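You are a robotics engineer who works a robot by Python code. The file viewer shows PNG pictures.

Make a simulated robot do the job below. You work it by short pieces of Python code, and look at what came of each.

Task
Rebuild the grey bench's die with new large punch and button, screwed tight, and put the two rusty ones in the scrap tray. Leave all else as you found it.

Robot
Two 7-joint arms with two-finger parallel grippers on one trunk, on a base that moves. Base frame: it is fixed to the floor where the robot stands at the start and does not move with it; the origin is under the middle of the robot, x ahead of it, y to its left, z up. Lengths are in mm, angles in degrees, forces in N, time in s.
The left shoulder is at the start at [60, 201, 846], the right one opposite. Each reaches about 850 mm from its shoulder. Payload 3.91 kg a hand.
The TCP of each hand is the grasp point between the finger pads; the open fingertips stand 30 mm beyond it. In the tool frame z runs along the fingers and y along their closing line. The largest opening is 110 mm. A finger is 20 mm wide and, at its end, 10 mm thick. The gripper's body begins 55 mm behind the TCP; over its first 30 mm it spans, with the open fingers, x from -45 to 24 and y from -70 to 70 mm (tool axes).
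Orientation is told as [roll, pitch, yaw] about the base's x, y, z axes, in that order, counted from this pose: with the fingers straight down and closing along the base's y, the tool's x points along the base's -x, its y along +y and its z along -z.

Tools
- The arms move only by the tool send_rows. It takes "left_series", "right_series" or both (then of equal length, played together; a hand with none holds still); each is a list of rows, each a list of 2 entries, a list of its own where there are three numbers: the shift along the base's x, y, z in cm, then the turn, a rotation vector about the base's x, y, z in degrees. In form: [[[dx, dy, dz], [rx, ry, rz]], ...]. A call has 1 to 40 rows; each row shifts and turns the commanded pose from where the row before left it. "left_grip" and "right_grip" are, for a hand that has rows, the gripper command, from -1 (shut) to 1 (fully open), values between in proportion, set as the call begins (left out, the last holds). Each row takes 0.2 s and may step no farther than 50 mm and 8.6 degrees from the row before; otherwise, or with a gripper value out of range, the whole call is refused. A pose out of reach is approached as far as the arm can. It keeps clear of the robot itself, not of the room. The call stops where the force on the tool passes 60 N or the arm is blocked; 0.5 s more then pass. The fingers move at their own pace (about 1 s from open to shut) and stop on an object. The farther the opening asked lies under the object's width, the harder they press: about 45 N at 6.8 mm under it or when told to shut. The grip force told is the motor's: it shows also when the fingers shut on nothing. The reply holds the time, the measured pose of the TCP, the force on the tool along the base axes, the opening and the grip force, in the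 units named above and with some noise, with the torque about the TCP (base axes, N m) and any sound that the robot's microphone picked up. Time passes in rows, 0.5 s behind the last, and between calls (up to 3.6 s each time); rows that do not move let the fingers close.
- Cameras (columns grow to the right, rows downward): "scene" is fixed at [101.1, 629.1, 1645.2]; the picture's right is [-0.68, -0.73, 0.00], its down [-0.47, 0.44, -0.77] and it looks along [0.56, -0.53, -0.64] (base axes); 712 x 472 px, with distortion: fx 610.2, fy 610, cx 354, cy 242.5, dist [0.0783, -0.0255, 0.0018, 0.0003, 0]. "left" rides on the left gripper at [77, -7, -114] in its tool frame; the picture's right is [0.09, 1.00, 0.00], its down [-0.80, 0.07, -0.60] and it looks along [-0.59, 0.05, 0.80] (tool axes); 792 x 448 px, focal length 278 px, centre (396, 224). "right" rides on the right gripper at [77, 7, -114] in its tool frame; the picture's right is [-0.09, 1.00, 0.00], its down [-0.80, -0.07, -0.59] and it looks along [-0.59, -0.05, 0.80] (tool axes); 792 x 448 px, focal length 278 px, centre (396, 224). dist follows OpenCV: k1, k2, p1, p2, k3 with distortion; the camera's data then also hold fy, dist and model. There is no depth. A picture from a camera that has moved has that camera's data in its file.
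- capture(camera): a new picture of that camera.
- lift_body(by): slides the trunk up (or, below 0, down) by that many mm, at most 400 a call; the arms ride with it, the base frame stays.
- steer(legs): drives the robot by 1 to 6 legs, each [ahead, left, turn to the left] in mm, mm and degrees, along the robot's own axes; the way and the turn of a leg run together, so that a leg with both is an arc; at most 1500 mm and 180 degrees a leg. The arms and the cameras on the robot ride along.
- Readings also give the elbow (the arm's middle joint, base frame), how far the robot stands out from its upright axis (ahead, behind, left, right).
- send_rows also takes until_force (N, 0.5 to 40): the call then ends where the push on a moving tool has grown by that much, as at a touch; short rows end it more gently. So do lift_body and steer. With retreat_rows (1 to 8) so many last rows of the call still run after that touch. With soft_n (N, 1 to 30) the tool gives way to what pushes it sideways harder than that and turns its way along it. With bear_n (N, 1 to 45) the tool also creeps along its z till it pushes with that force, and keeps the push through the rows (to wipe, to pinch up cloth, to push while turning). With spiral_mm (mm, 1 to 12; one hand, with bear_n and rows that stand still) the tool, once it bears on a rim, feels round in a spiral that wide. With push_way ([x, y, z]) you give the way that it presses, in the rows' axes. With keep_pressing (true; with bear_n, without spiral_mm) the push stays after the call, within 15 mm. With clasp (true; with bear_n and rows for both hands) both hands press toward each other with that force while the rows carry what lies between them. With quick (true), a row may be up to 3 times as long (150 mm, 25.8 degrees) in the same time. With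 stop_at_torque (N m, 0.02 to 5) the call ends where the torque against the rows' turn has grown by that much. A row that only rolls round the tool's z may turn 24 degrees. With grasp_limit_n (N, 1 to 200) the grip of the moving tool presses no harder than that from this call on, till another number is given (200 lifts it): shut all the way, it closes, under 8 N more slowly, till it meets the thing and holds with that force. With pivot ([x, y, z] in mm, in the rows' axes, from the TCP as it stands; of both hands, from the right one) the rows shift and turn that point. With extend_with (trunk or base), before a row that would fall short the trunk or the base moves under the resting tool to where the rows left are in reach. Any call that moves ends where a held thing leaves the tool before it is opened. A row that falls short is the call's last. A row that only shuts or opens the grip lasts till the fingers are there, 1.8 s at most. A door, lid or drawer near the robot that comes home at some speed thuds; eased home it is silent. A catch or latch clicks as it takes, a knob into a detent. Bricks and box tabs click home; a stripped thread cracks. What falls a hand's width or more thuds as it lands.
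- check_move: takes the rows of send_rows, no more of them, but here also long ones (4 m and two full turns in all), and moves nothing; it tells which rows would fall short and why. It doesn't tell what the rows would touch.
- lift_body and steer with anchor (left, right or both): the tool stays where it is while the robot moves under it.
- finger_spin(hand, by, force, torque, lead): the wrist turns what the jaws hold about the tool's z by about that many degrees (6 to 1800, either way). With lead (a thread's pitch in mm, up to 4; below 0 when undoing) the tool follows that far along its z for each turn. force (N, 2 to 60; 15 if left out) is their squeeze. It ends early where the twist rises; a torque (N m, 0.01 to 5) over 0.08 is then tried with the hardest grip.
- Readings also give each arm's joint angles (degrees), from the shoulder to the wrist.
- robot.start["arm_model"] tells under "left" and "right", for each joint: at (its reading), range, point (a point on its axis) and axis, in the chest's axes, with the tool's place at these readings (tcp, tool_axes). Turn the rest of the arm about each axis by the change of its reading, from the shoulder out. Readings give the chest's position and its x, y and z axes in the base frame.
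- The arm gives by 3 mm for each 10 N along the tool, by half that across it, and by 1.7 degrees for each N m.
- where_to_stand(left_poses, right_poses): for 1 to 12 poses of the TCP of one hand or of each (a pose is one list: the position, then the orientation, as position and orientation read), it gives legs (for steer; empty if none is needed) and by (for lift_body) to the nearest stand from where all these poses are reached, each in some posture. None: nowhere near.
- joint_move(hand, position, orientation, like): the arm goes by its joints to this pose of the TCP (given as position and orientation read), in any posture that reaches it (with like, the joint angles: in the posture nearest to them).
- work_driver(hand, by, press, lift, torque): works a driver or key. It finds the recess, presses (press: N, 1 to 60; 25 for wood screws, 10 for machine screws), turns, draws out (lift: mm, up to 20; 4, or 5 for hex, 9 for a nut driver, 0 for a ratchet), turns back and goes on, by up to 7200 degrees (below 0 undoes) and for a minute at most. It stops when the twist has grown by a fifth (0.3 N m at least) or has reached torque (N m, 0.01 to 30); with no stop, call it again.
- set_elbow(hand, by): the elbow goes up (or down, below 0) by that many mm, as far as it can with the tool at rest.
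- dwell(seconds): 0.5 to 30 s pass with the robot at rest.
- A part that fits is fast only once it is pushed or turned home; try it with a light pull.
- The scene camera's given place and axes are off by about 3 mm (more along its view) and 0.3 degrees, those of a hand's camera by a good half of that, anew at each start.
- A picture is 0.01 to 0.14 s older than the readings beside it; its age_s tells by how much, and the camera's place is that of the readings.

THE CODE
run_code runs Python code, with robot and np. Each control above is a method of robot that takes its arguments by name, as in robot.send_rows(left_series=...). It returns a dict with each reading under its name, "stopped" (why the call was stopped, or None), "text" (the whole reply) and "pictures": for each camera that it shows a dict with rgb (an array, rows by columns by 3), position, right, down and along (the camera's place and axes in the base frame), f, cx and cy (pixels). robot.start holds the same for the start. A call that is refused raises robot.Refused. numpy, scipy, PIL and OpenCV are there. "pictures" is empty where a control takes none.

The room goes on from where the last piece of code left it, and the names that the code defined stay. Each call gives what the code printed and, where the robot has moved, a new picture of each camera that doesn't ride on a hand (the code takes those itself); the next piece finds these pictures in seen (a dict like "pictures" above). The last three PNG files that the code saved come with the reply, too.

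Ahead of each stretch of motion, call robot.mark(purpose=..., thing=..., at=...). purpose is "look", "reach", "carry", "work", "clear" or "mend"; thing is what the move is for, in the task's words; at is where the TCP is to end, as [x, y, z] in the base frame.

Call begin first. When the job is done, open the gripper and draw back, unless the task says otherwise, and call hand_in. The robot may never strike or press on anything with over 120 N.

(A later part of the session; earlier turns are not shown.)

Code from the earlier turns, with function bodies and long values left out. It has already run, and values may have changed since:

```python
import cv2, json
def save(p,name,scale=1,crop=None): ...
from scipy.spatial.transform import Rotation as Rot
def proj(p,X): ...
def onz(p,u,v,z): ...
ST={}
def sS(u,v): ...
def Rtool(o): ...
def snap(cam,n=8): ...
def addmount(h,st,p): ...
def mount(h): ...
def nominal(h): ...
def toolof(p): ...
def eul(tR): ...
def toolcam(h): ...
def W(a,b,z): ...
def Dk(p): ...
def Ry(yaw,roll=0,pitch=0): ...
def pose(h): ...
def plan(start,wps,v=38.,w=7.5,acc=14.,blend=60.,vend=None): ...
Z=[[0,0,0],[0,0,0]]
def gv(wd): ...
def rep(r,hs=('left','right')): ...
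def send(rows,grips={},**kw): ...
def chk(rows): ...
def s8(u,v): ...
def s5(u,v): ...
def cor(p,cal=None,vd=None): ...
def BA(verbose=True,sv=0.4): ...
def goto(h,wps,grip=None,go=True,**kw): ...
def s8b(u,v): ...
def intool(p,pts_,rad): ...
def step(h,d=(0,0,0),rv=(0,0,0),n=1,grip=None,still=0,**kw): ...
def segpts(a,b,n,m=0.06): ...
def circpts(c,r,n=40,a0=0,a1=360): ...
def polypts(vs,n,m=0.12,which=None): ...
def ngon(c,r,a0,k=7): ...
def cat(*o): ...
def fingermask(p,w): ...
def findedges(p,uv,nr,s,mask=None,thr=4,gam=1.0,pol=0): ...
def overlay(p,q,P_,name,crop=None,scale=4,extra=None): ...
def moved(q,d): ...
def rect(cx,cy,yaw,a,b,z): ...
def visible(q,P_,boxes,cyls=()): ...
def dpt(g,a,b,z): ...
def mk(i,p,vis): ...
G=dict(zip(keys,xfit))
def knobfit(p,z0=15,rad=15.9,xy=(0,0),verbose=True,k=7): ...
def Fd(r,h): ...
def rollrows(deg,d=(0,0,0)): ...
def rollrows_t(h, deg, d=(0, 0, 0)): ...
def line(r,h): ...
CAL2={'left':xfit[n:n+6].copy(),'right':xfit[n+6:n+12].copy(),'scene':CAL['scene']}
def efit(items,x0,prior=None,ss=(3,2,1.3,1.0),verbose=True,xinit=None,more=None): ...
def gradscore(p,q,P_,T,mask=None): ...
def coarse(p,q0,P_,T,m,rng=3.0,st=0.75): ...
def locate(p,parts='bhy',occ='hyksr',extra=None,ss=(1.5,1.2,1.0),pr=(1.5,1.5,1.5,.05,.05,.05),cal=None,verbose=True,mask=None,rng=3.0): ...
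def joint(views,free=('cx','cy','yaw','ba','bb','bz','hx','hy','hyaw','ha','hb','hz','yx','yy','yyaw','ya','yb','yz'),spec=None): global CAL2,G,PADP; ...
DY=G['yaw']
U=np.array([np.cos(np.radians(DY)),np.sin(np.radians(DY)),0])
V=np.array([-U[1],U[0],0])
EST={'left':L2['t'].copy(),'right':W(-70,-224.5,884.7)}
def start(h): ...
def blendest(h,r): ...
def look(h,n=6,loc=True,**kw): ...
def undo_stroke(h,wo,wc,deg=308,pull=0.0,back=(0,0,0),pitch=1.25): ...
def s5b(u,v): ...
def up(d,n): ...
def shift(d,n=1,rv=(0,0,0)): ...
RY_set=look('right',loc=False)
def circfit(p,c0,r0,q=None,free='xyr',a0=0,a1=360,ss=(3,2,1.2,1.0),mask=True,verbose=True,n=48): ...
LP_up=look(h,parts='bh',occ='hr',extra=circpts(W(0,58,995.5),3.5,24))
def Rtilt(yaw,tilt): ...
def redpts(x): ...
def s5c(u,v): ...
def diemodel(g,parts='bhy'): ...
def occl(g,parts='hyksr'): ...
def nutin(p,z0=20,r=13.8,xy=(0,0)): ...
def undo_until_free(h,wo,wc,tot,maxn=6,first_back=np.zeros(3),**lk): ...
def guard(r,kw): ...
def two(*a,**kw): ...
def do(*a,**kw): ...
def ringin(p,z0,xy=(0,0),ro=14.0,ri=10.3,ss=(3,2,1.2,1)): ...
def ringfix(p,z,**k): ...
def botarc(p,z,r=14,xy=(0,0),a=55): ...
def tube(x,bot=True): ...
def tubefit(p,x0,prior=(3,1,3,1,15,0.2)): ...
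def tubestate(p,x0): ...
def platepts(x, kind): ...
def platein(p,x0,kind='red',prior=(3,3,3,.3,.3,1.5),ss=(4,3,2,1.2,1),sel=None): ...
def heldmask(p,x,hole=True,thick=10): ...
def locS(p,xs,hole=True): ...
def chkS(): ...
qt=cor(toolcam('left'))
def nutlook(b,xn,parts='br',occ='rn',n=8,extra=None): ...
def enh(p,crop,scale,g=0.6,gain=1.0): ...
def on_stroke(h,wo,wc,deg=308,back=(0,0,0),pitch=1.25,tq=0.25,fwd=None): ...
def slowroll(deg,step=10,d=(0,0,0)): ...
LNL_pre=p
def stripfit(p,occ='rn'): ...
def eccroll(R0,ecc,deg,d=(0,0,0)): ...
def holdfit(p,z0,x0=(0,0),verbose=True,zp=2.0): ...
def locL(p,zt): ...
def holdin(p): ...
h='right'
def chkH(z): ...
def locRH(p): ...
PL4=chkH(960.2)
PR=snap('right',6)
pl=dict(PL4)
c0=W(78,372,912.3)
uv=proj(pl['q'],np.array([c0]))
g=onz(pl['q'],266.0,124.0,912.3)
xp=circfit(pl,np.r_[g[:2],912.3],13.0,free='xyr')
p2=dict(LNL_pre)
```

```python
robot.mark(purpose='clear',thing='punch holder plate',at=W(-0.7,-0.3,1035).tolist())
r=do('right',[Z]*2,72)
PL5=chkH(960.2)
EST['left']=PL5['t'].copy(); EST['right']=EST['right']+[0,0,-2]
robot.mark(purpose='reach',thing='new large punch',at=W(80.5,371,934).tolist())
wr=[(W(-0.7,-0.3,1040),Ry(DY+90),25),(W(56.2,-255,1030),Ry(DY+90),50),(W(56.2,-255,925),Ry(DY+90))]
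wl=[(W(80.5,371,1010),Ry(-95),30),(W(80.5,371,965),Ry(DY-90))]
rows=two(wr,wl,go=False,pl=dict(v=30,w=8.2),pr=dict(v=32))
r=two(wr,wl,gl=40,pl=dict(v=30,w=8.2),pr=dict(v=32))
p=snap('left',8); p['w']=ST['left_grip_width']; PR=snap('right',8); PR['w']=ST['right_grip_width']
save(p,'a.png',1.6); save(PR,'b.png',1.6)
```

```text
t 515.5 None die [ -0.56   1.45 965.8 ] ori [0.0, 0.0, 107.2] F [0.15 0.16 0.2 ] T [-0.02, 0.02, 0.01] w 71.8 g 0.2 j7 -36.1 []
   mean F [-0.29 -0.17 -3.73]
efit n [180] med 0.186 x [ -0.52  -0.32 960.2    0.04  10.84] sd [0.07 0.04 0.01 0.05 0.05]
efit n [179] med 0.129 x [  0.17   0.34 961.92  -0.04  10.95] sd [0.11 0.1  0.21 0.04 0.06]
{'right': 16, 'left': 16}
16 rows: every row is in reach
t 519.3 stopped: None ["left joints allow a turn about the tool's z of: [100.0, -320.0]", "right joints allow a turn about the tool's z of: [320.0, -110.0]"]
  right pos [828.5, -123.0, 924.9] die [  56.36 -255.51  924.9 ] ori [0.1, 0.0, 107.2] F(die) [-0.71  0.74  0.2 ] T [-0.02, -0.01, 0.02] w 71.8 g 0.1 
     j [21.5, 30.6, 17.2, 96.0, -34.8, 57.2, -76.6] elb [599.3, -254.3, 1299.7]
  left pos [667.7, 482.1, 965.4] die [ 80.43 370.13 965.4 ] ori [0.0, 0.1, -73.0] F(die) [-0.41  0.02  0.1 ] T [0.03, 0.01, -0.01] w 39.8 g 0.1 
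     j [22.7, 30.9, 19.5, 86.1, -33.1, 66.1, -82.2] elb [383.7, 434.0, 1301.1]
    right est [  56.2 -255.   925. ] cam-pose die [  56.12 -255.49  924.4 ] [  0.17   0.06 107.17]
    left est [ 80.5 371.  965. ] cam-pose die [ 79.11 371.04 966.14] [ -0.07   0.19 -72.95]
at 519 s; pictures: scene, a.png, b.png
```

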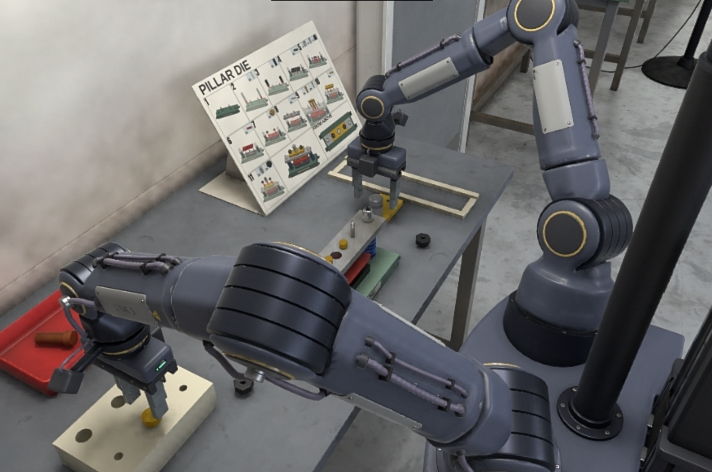

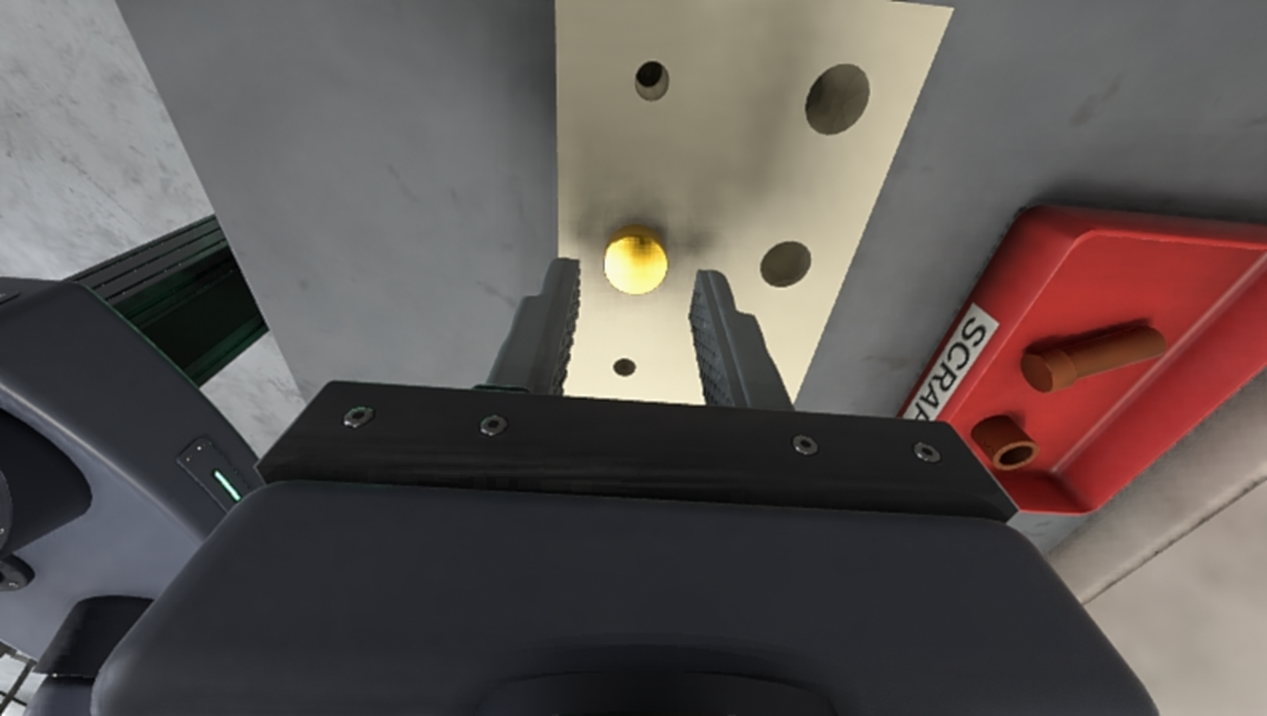

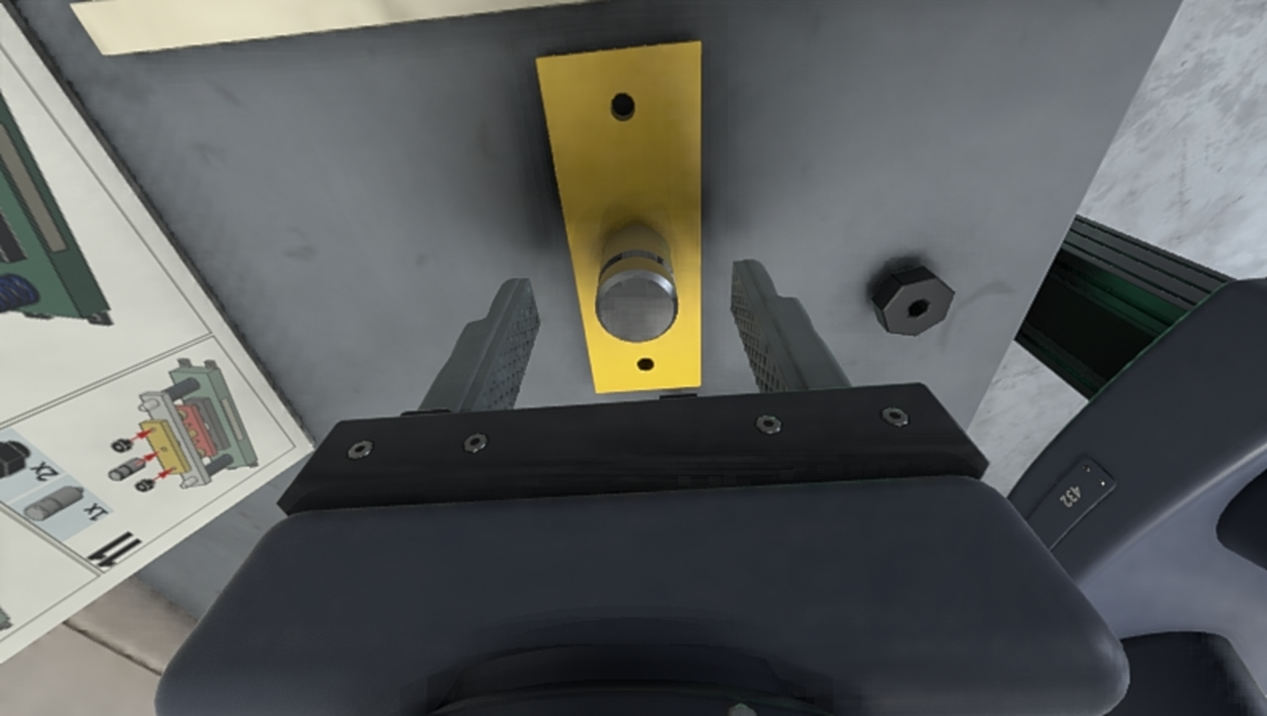

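```python
LQ_pre=p; RY_pre=PR
for k in ('L5','L6','LP_grip'):
    pp=globals()[k]; print(k,end=' '); circfit(pp,W(0,0,972.2),13,free='xyr')
for z0 in (50,52,54):
    x3=efit([(p,lambda x:(qt,*circpts(x[:3],x[3],48)),None)],[0,0,z0,12.8],[4,4,0.01,2],ss=(3,2,1.2,1),verbose=False); print(x3,efit.med)
overlay(p,qt,circpts(x3[:3],x3[3],48)[0],'a.png',(340,110,460,210),9)
# rack holes as a common reference between the two views
q1=pl['q']; q2=cor(p,CAL2)
h1={'s1':(217.5,139.0),'s2':(327.5,101.0),'b1':(170,70),'b2':(229,46)}; h2={'s1':(407.5,50.5),'s2':(390,229.5),'b1':(523.5,62),'b2':(491,165)}
for k in h1:
    a=onz(q1,*h1[k],901); b=onz(q2,*h2[k],901)
    xa=circfit(pl,a,6 if k[0]=='s' else 12,q=q1,verbose=False); xb=circfit(p,b,xa[3],q=q2,verbose=False); print(k,Dk(xa[:3]),xa[3].round(2),Dk(xb[:3]),xb[3].round(2))
```

```text
L5 circle [  0.     1.19 972.2 ] r 13.01 n 48 med 0.1 sd [0.05 0.05 0.   0.03]
L6 circle [ -0.06   0.18 972.2 ] r 12.94 n 48 med 0.17 sd [0.04 0.04 0.   0.03]
LP_grip circle [  0.21   0.43 972.2 ] r 12.98 n 26 med 0.09 sd [0.08 0.06 0.   0.04]
[-0.2  -0.15 50.   12.44] 0.08927278141179215
[-1.12 -0.06 52.   12.59] 0.08940541325092152
[-2.05  0.03 54.   12.74] 0.09232552205104408
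s1 [ 80.21 432.07 901.  ] 5.52 [ 79.05 432.58 901.  ] 5.83
s2 [ 80.29 308.27 901.  ] 5.65 [ 78.91 308.12 901.  ] 5.54
b1 [145.16 432.13 901.  ] 10.63 [144.41 432.59 901.  ] 10.84
b2 [145.16 370.26 901.  ] 10.67 [144.3 370.3 901. ] 10.72
at 519 s; pictures: a.png
```

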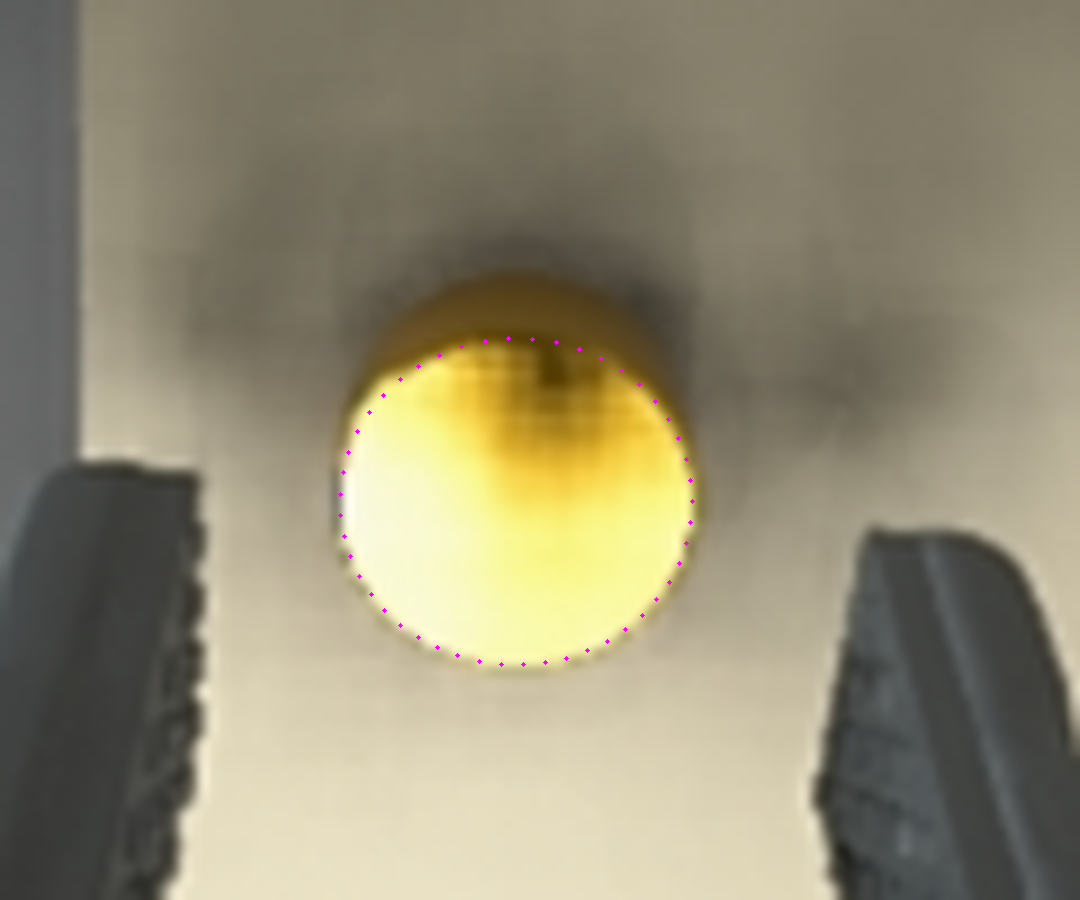

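```python
h='left'
r=do(h,[[ (np.array(d)/10).tolist(),[0,0,0]] for d in (-0.4*V+[0,0,-7],-0.35*V+[0,0,-9],[0,0,-7],[0,0,-4],[0,0,-2.5])],36,until_force=6)
p=snap('left',8); p['w']=ST['left_grip_width']; q2=cor(p,CAL2); print(Dk(toolof(p)[0]))
def rackloc(p):
    # tool pose against the rack's holes
    q0=cor(p,CAL2); m=fingermask(p,p['w'])
    P_,T=cat(circpts(W(80.22,432.1,900.6),5.65,24),circpts(W(80.29,308.2,900.6),5.65,24),circpts(W(145.15,432.15,900.6),10.7,36),circpts(W(145.16,370.2,900.6),10.7,36))
    d0=coarse(p,q0,P_,T,m,3.0)
    d=efit([(p,lambda x:(moved(q0,x),P_,T),m)],np.zeros(6),(1.5,1.5,1.5,.05,.05,.05),ss=(1.5,1.2,1),verbose=False,xinit=np.r_[d0,0,0,0])
    p['q']=moved(q0,d); t,R=toolof(p); p['t']=t+d[:3]; p['R']=Rot.from_rotvec(np.radians(d[3:])).as_matrix()@R; p['used']=P_[efit.dat[0][2]]
    print('rack-located',Dk(p['t']),eul(p['R']),'med',efit.med,efit.sd[:3])
rackloc(LQ_pre); rackloc(p)
for z in (913,914,915):
    print(z); circfit(LQ_pre,W(80.3,370.3,z),12.5); circfit(p,W(80.3,370.3,z),12.5); circfit(pl,W(80.3,370.3,z),12.5)
overlay(p,p['q'],circpts(W(80.3,370.3,914.3),12.5,48)[0],'a.png',(300,80,500,260),5)
```

```text
t 520.9 None die [ 80.69 369.63 936.7 ] ori [-0.1, 0.1, -73.0] F [-0.26 -0.86  0.1 ] T [0.0, 0.01, 0.02] w 35.7 g 0.0 j7 -81.1 []
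[ 79.96 369.07 936.52]
rack-located [ 80.41 370.47 964.68] [ -0.09   0.14 -72.89] med 0.12749236752971765 [0.07 0.06 0.1 ]
rack-located [ 80.65 368.87 936.29] [ -0.29   0.14 -72.9 ] med 0.12643559812736122 [0.05 0.05 0.1 ]
913
circle [ 80.24 369.63 913.  ] r 12.56 n 48 med 0.08 sd [0.04 0.05 0.   0.03]
circle [ 80.34 369.51 913.  ] r 12.62 n 48 med 0.12 sd [0.04 0.05 0.   0.03]
circle [ 80.34 371.06 913.  ] r 12.67 n 48 med 0.17 sd [0.07 0.07 0.   0.05]
914
circle [ 80.2  370.08 914.  ] r 12.49 n 48 med 0.08 sd [0.04 0.04 0.   0.03]
circle [ 80.29 370.05 914.  ] r 12.53 n 48 med 0.12 sd [0.04 0.05 0.   0.03]
circle [ 80.5  370.54 914.  ] r 12.62 n 48 med 0.17 sd [0.07 0.07 0.   0.05]
915
circle [ 80.16 370.54 915.  ] r 12.41 n 48 med 0.08 sd [0.04 0.04 0.   0.03]
circle [ 80.24 370.59 915.  ] r 12.44 n 48 med 0.13 sd [0.04 0.05 0.   0.03]
circle [ 80.65 370.01 915.  ] r 12.57 n 48 med 0.17 sd [0.07 0.07 0.   0.05]
at 521 s; pictures: scene, a.png
```

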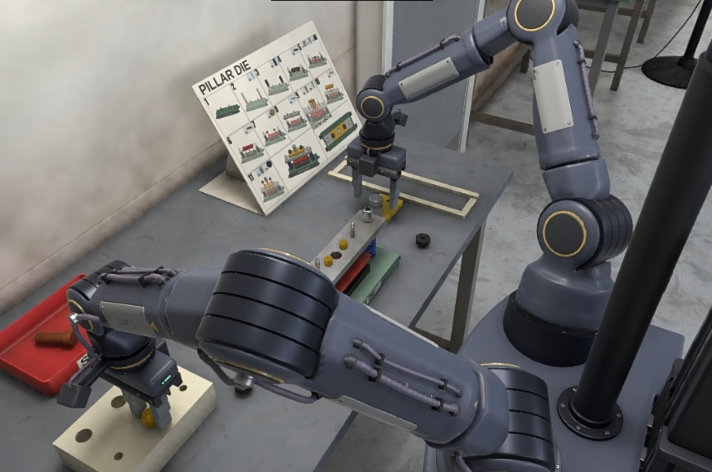

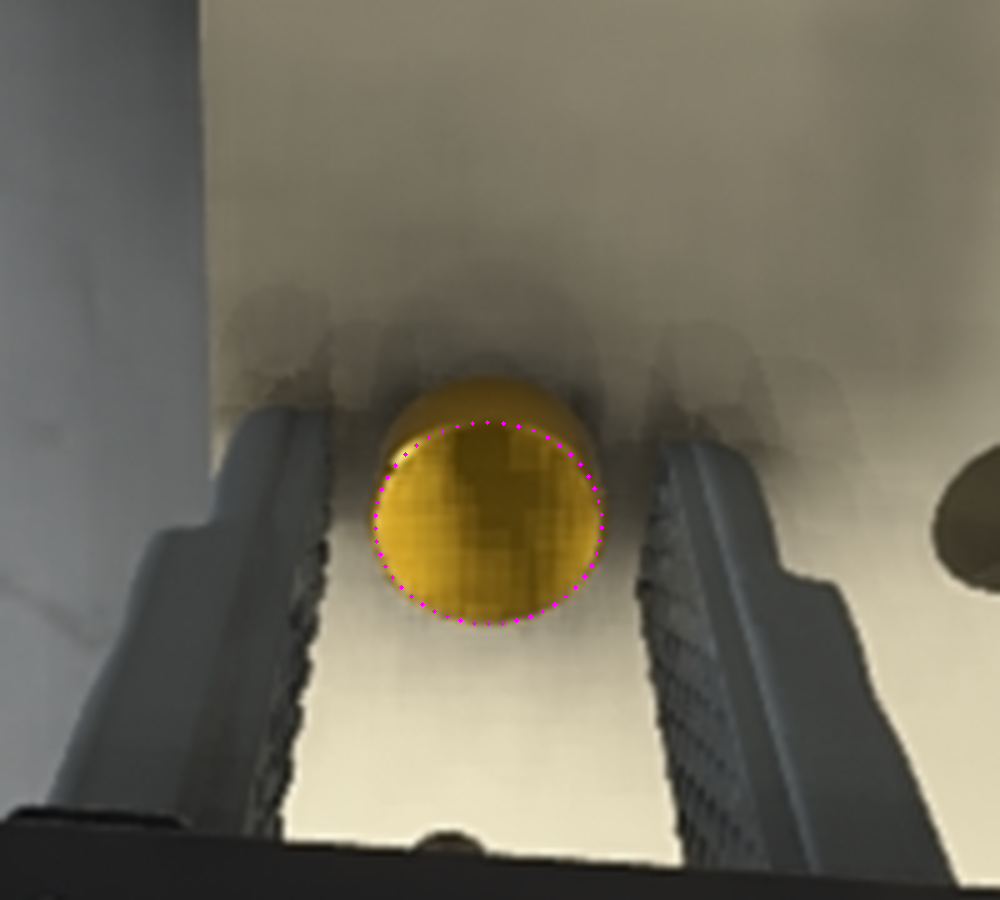

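```python
r=do(h,shift(1.1*V-0.3*U+np.array([0,0,-0.6]),1,(0.1,-0.1,0))+[Z]*4,16)
p=snap('left',8); p['w']=ST['left_grip_width']; rackloc(p); LQ_grip=p
xq=efit([(p,lambda x:(qt,*circpts(x[:3],x[3],48)),fingermask(p,p['w']-1))],[0,0,p['t'][2]-914.4,12.5],[4,4,0.01,2],ss=(2,1.2,1),verbose=True)
EST[h]=p['t'].copy()
assert 23.5<ST['left_grip_width']<27
robot.mark(purpose='carry',thing='new large punch',at=W(-0.5,-0.3,993.5).tolist())
r=do(h,up(6,2)+up(50,10)+up(14,2),until_force=10)
p=snap('left',8); p['w']=ST['left_grip_width']; LQ_up=p
save(p,'a.png',6,(320,90,480,240))
```

```text
t 522.0 None die [ 80.77 370.23 937.1 ] ori [-0.1, 0.1, -73.0] F [-0.18 -0.26  0.8 ] T [-0.01, -0.04, -0.01] w 24.9 g 41.8 j7 -81.3 []
   mean F [ 0.33 -0.49  0.87]
rack-located [ 80.85 370.   935.33] [ -0.2    0.1  -72.88] med 0.10883960694296937 [0.05 0.04 0.1 ]
efit n [28] med 0.124 x [-0.01 -0.01 20.93 12.29] sd [0.05 0.09 0.01 0.04]
 t 525.4 None die [  81.05  371.82 1005.8 ] ori [-0.3, 0.1, -73.0] F [ 0.66  0.11 -1.4 ] T [0.01, 0.0, -0.01] w 24.9 g 41.7 j7 -83.7 []
at 525 s; pictures: scene, a.png
```

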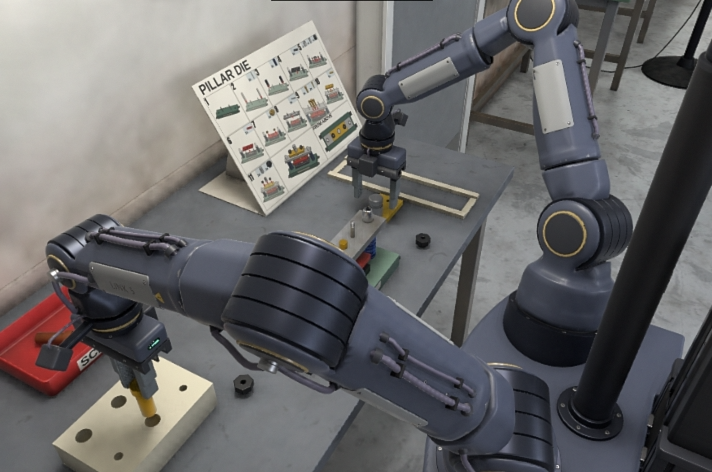

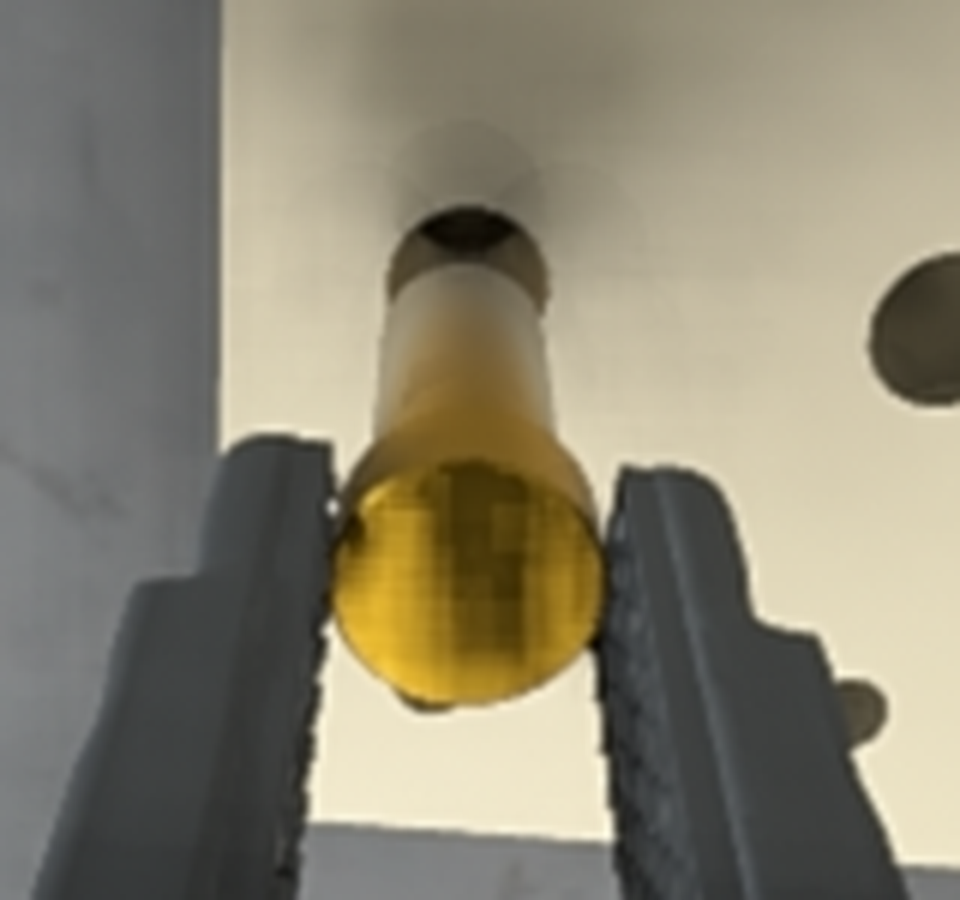

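```python
def tipfit(p,z0=83,xp=0.01,x0=0,verbose=True):
    x=efit([(p,lambda x:(qt,*circpts(x[:3],x[3],30,-65,65)),None)],[x0,0,z0,10],[xp,2,6 if xp<0.1 else 0.01,0.15],ss=(4,3,2,1.2,1),verbose=verbose); return x
xt=tipfit(LQ_up); xo=tipfit(LP_up)
xq=efit([(p,lambda x:(qt,*circpts(x[:3],x[3],48)),fingermask(p,p['w']-1))],[0,0,20.93,12.5],[4,4,0.01,2],ss=(2,1.2,1),verbose=True)
overlay(LQ_up,qt,np.r_[circpts(xt[:3],xt[3],30,-90,90)[0],circpts(xq[:3],xq[3],40)[0]],'a.png',(350,110,450,220),9)
overlay(LP_up,qt,circpts(xo[:3],xo[3],30,-90,90)[0],'b.png',(350,110,450,220),9)
s=snap('scene',10); save(s,'c.png',8,(95,345,205,445))
```

```text
efit n [30] med 0.081 x [-0.   -0.28 81.84  9.92] sd [0.01 0.07 0.45 0.12]
efit n [30] med 0.111 x [-0.    0.14 80.38  9.97] sd [0.01 0.07 0.42 0.11]
efit n [26] med 0.137 x [ 0.31 -0.15 20.93 12.8 ] sd [0.05 0.09 0.01 0.04]
at 525 s; pictures: a.png, b.png, c.png
```

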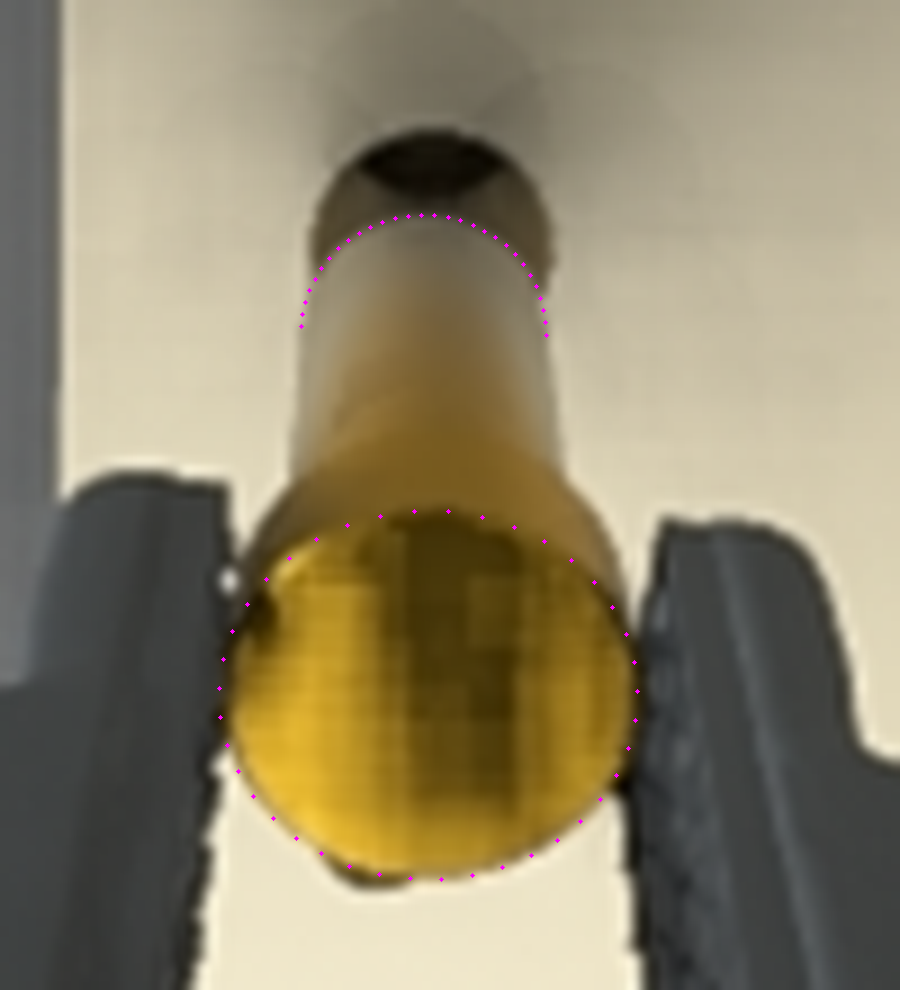

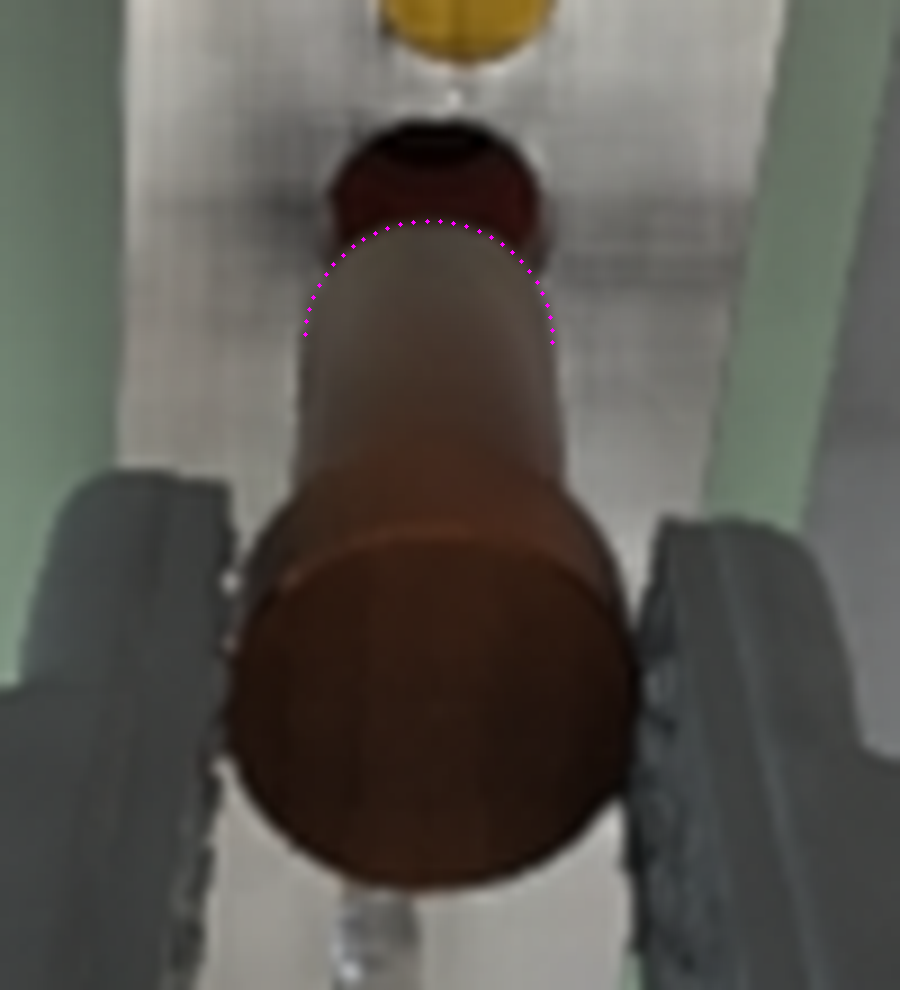

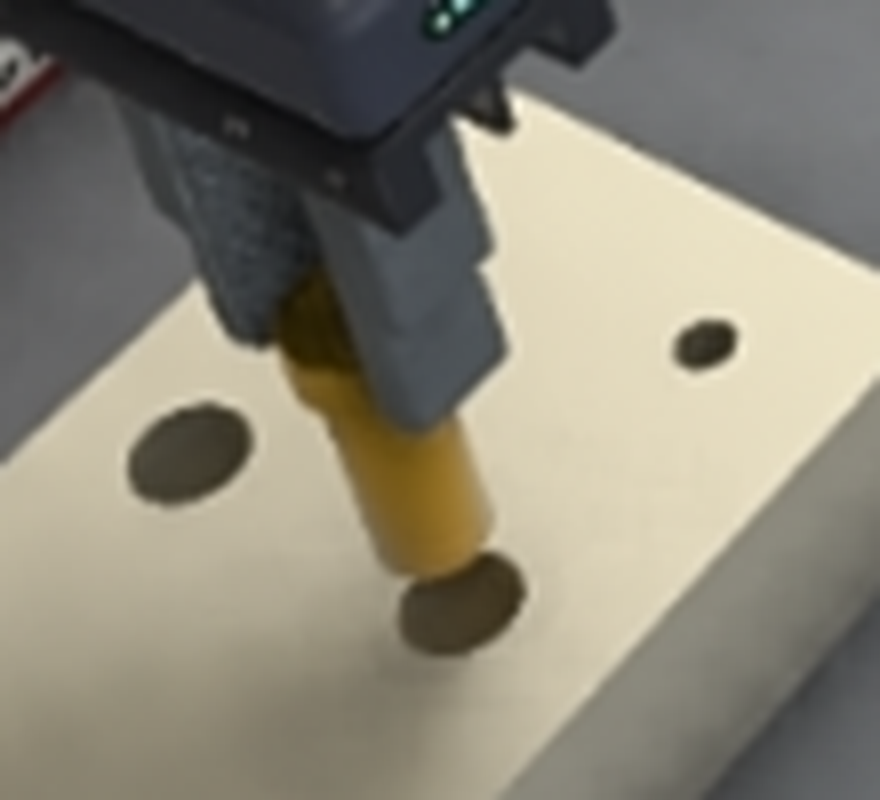

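```python
wl=[(W(75,330,1045),Ry(DY-90),40),(W(55,30,1068),Ry(DY-90),40),(W(-0.5,-0.3,1066),Ry(DY-90),10),(W(-0.5,-0.3,1049),Ry(DY-90))]
r=two(None,wl,pl=dict(v=26,acc=7))
G0=dict(G); hc=W(-0.52,-0.35,0); G['hx'],G['hy']=hc[0]-G['cx'],hc[1]-G['cy']
def punchlook(n=8,tip=True):
    p=snap('left',n); p['w']=ST['left_grip_width']
    m=np.zeros((448,792),np.uint8)
    B=np.r_[circpts([0,0,21],14,24)[0],circpts([0,0,33],14,24)[0]]; cv2.fillConvexPoly(m,cv2.convexHull(np.round(proj(qt,B)-0.5).astype(np.int32)),1)
    zt=min(81.5,EST['left'][2]-960.2+1)
    B=np.r_[circpts([0,0,33],11,24)[0],circpts([0.3,-0.3,zt],11,24)[0]]; cv2.fillConvexPoly(m,cv2.convexHull(np.round(proj(qt,B)-0.5).astype(np.int32)),1)
    ex=cat(circpts(W(-0.52,57.65,995.5),3.3,24),circpts(W(-0.52,24.65,972.2),7.2,30))
    locate(p,parts='bh',occ='hr',extra=ex,mask=m,rng=3.75); EST['left']=p['t'].copy()
    if tip:
        x=tipfit(p,81.0,xp=2,x0=0.3,verbose=False); print('tip in tool',x,'med',efit.med,'tip die',Dk(p['t']+p['R']@x[:3]),'| nominal',Dk(p['t']+p['R']@[0.3,-0.3,81]))
    return p
p=punchlook()
overlay(p,p['q'],np.r_[p['used'],circpts(W(-0.52,-0.35,960.2),10.3,40)[0]],'a.png',(300,0,500,240),5)
```

```text
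t 530.0 stopped: None ["left joints allow a turn about the tool's z of: [160.0, -270.0]"]
  left pos [698.2, 102.3, 1051.2] die [  -2.     -1.87 1051.2 ] ori [0.3, 0.0, -72.9] F(die) [ 0.37  0.2  -1.8 ] T [-0.03, 0.0, 0.0] w 24.9 g 41.9 
     j [-21.6, 39.7, 29.2, 84.3, -32.6, 78.1, -31.2] elb [467.2, 304.1, 1319.7]
    left est [  -0.5   -0.3 1049. ] cam-pose die [  -1.13   -2.61 1051.79] [  0.33   0.04 -72.94]
located n 161 med 0.126 d [-1.15  1.01 -0.17  0.03 -0.01  0.01] sd [0.06 0.08 0.14] tool die [  -1.93   -1.31 1051.61] [  0.34   0.06 -72.94]
tip in tool [ 0.37 -0.18 81.    9.88] med 0.06768653782170869 tip die [ -1.62  -0.85 970.61] | nominal [ -1.74  -0.92 970.61]
at 530 s; pictures: scene, a.png
```

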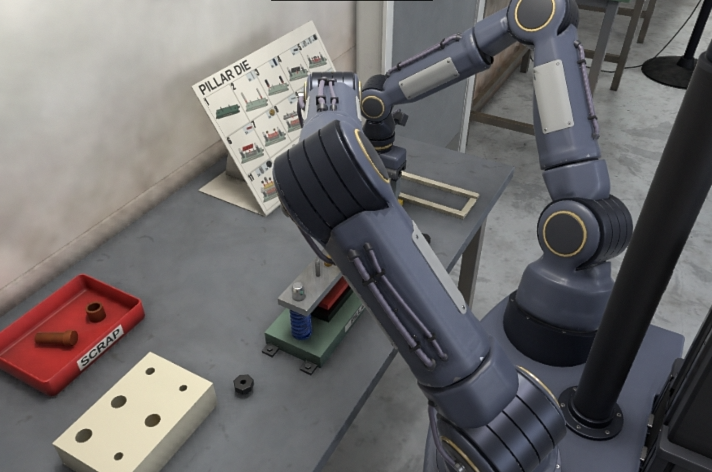

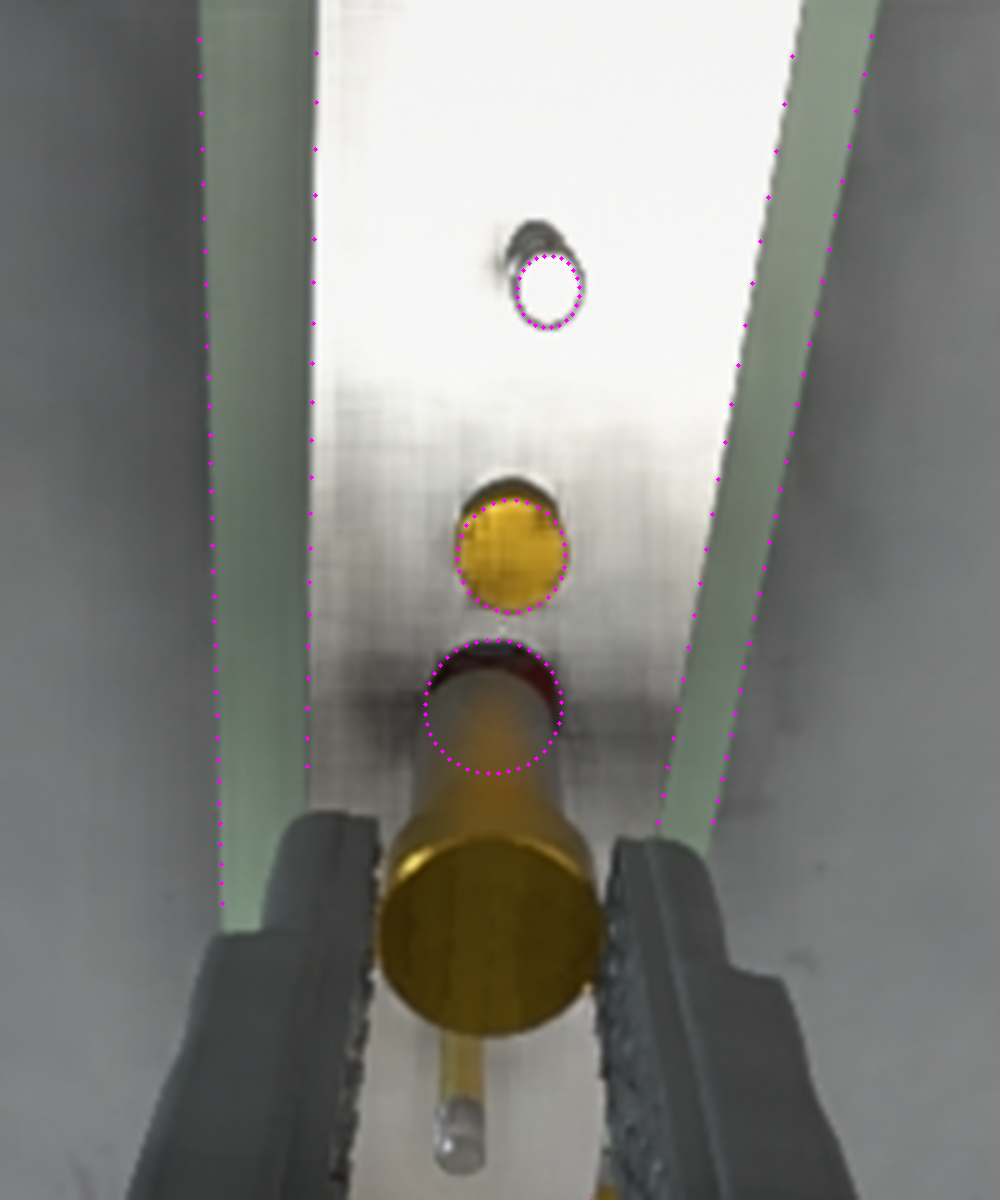

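```python
r=do(h,shift(1.5*U+0.55*V+np.array([0,0,-7.8]),3,(-0.28,-0.05,0)))
p=punchlook()
xh_=circfit(p,W(-0.52,-0.35,960.2),10.3,free='xy',a0=DY+90-60,a1=DY+90+60,mask=False,ss=(1.2,1,0.8))
overlay(p,p['q'],np.r_[circpts(W(-0.52,-0.35,960.2),10.3,40)[0]],'a.png',(360,110,440,190),12)
```

```text
t 531.8 None die [  -1.04    1.92 1042.3 ] ori [0.5, -0.4, -73.0] F [ 0.   0.  -1.3] T [-0.07, -0.05, 0.04] w 24.9 g 41.6 j7 -31.3 []
located n 158 med 0.114 d [ 0.02 -0.06  0.9   0.02 -0.03 -0.01] sd [0.06 0.06 0.13] tool die [  -0.77    1.09 1043.7 ] [  0.46  -0.47 -72.9 ]
tip in tool [ 0.41 -0.47 81.   10.15] med 0.1348169922012145 tip die [ -0.59   0.84 962.69] | nominal [ -0.42   0.73 962.7 ]
circle [ -0.47  -0.14 960.2 ] r 10.3 n 48 med 0.12 sd [0.06 0.04 0.   0.  ]
at 532 s; pictures: scene, a.png
```

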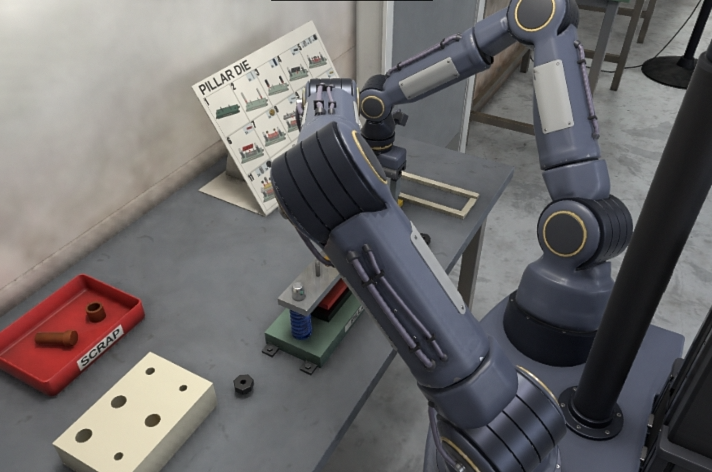

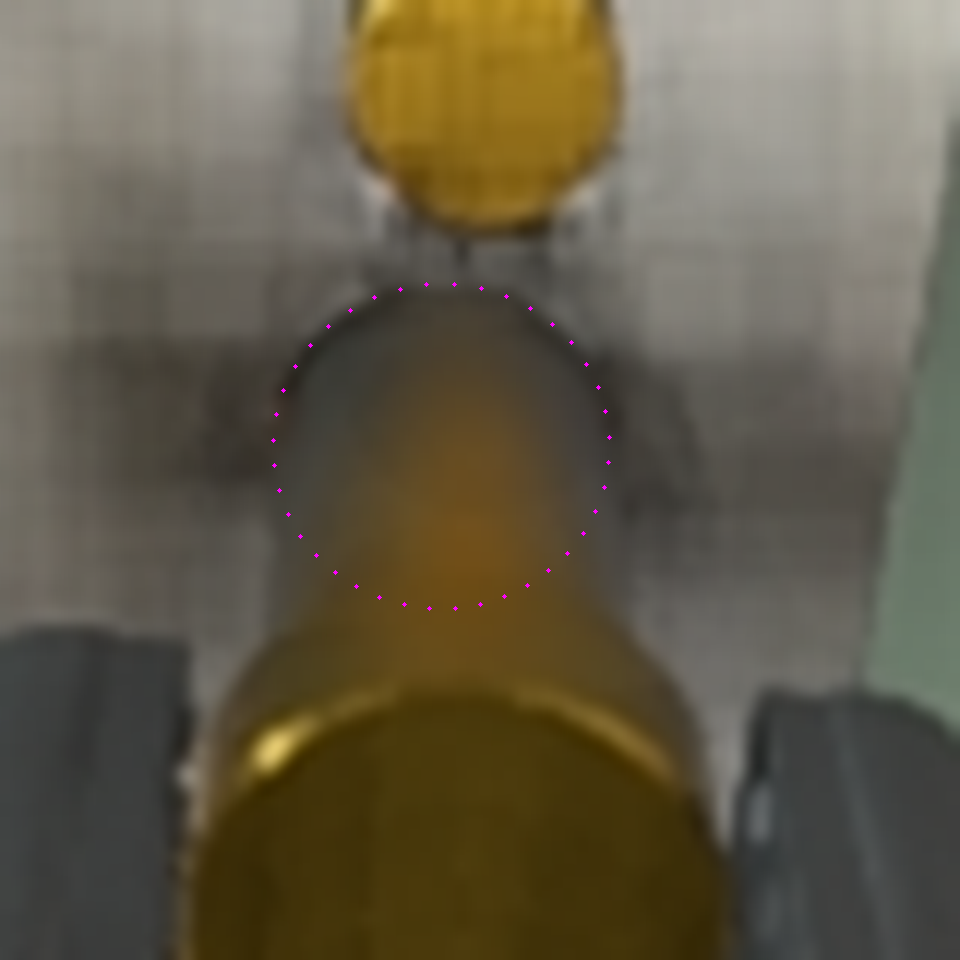

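```python
TIP=np.array([0.35,-0.22,81.0]); HOLE=W(-0.52,-0.35,0)
def corr(p,zt,gain=1.0,rg=1.0):
    Rw=Ry(DY-90); rv=Rot.from_matrix(Rw@p['R'].T).as_rotvec()*rg; Rn=Rot.from_rotvec(rv).as_matrix()@p['R']
    tn=np.r_[HOLE[:2],zt]-Rn@TIP; d=tn-p['t']; d[:2]*=gain
    print('corr',d@U,d@V,d[2],np.degrees(rv)); return d,np.degrees(rv)
d,rv=corr(p,962.7,0.9)
r=do(h,shift(d,2,rv))
p=punchlook()
print('tip',Dk(p['t']+p['R']@TIP))
```

```text
corr 0.42272661992491495 -1.609126783931109 0.004589810048628351 [ 0.31  0.58 -0.02]
 t 532.5 None die [  -0.68   -0.29 1043.  ] ori [0.0, -0.1, -73.0] F [-0.81  0.77 -1.4 ] T [0.0, 0.0, 0.0] w 24.9 g 41.9 j7 -31.3 []
located n 158 med 0.111 d [ 0.22  0.39  1.21  0.01 -0.02  0.05] sd [0.06 0.07 0.13] tool die [  -0.13    0.35 1043.5 ] [  0.02   0.01 -72.9 ]
tip in tool [ 0.43 -0.53 81.   10.18] med 0.0738389052761523 tip die [ -0.64   0.8  962.5 ] | nominal [ -0.41   0.67 962.5 ]
tip [ -0.33   0.72 962.5 ]
at 533 s; pictures: scene
```

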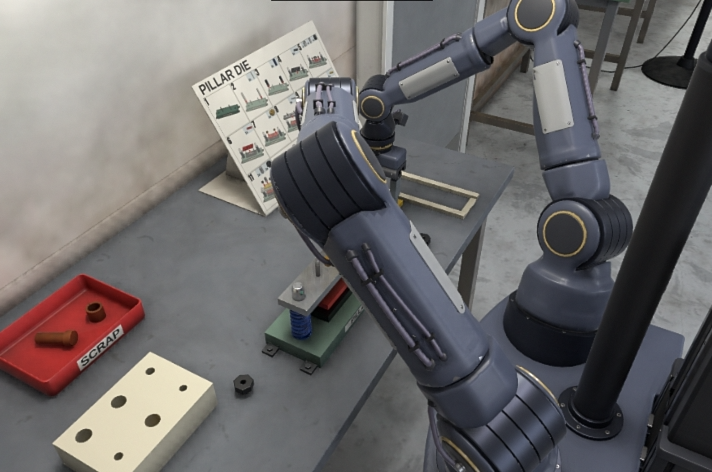

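```python
r=do(h,shift(-0.85*V-0.1*U,1))
p=punchlook()
print('tip',Dk(p['t']+p['R']@TIP))
overlay(p,p['q'],np.r_[circpts(W(-0.52,-0.35,960.2),10.3,40)[0]],'a.png',(360,110,440,190),12)
```

```text
t 533.1 None die [  -0.6    -0.73 1042.8 ] ori [-0.1, 0.4, -73.0] F [-0.8   1.82 -1.5 ] T [0.16, 0.04, 0.01] w 24.9 g 41.7 j7 -31.2 []
located n 157 med 0.122 d [ 1.47  0.79  0.36  0.01 -0.   -0.01] sd [0.06 0.06 0.13] tool die [   0.01   -0.35 1043.4 ] [ -0.03   0.34 -72.86]
tip in tool [ 0.8  -0.53 81.   10.12] med 0.07806859099477564 tip die [ -0.57   0.92 962.41] | nominal [ -0.34   0.42 962.41]
tip [ -0.26   0.47 962.41]
at 533 s; pictures: scene, a.png
```

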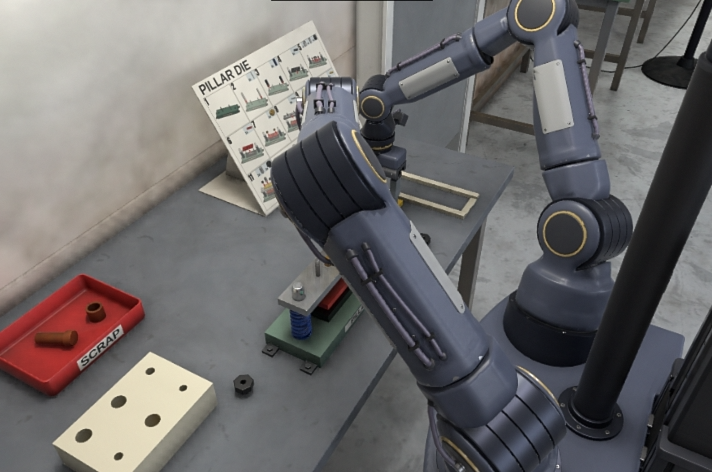

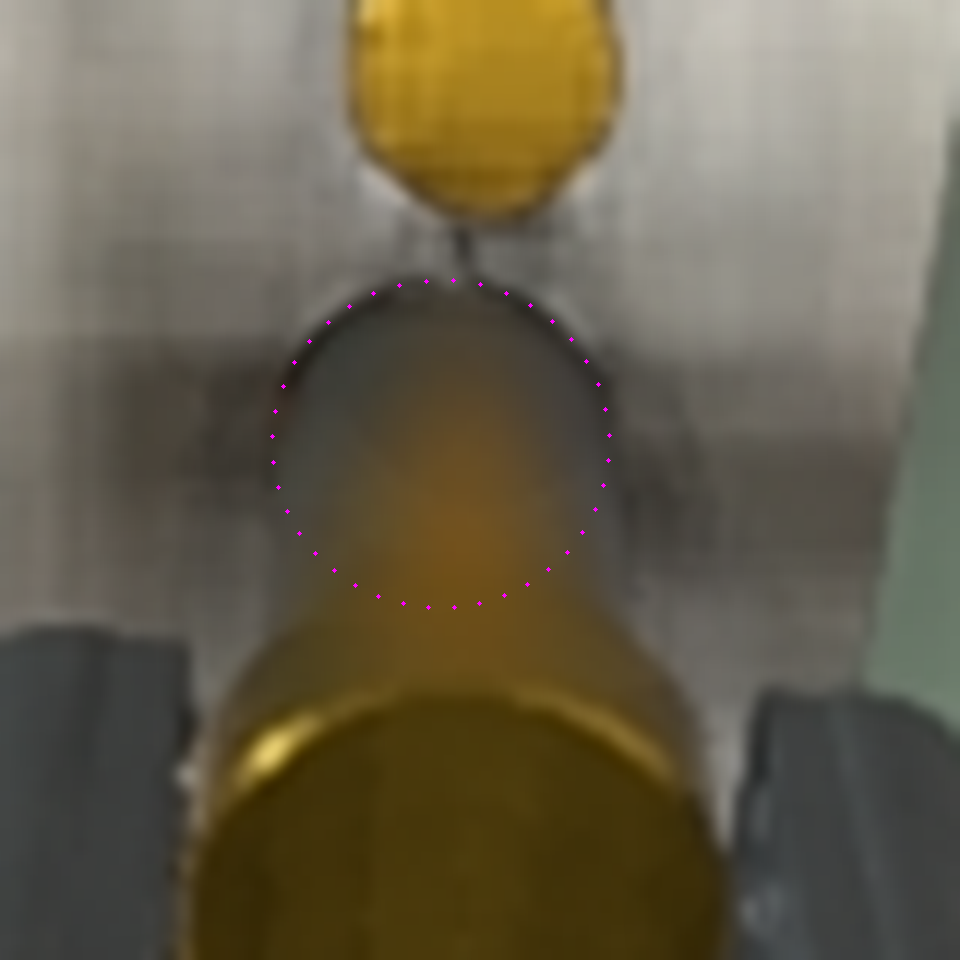

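```python
r=do(h,shift(-0.2*U-0.15*V+np.array([0,0,-1]),1,0.7*U)+up(-14,7)+[Z]*2,until_force=5)
p=punchlook(tip=False)
print('head',Dk(p['t']+p['R']@[0.2,-0.1,21]),'tip',Dk(p['t']+p['R']@[-0.7,-0.22,85]))
save(p,'a.png',8,(340,100,460,220))
```

```text
t 535.3 None die [   0.75   -1.77 1026.9 ] ori [-0.4, 0.8, -72.9] F [-0.04  0.22 -1.9 ] T [0.04, -0.05, 0.0] w 24.9 g 42.2 j7 -30.6 []
   mean F [ 0.52  0.19 -1.74]
located n 151 med 0.118 d [ 1.04  0.5   0.57  0.02 -0.1   0.07] sd [0.05 0.06 0.12] tool die [  -0.1    -0.89 1027.08] [ -0.3    0.85 -72.87]
head [  -0.31   -0.38 1006.09] tip [ -0.77  -0.33 942.08]
at 535 s; pictures: scene, a.png
```

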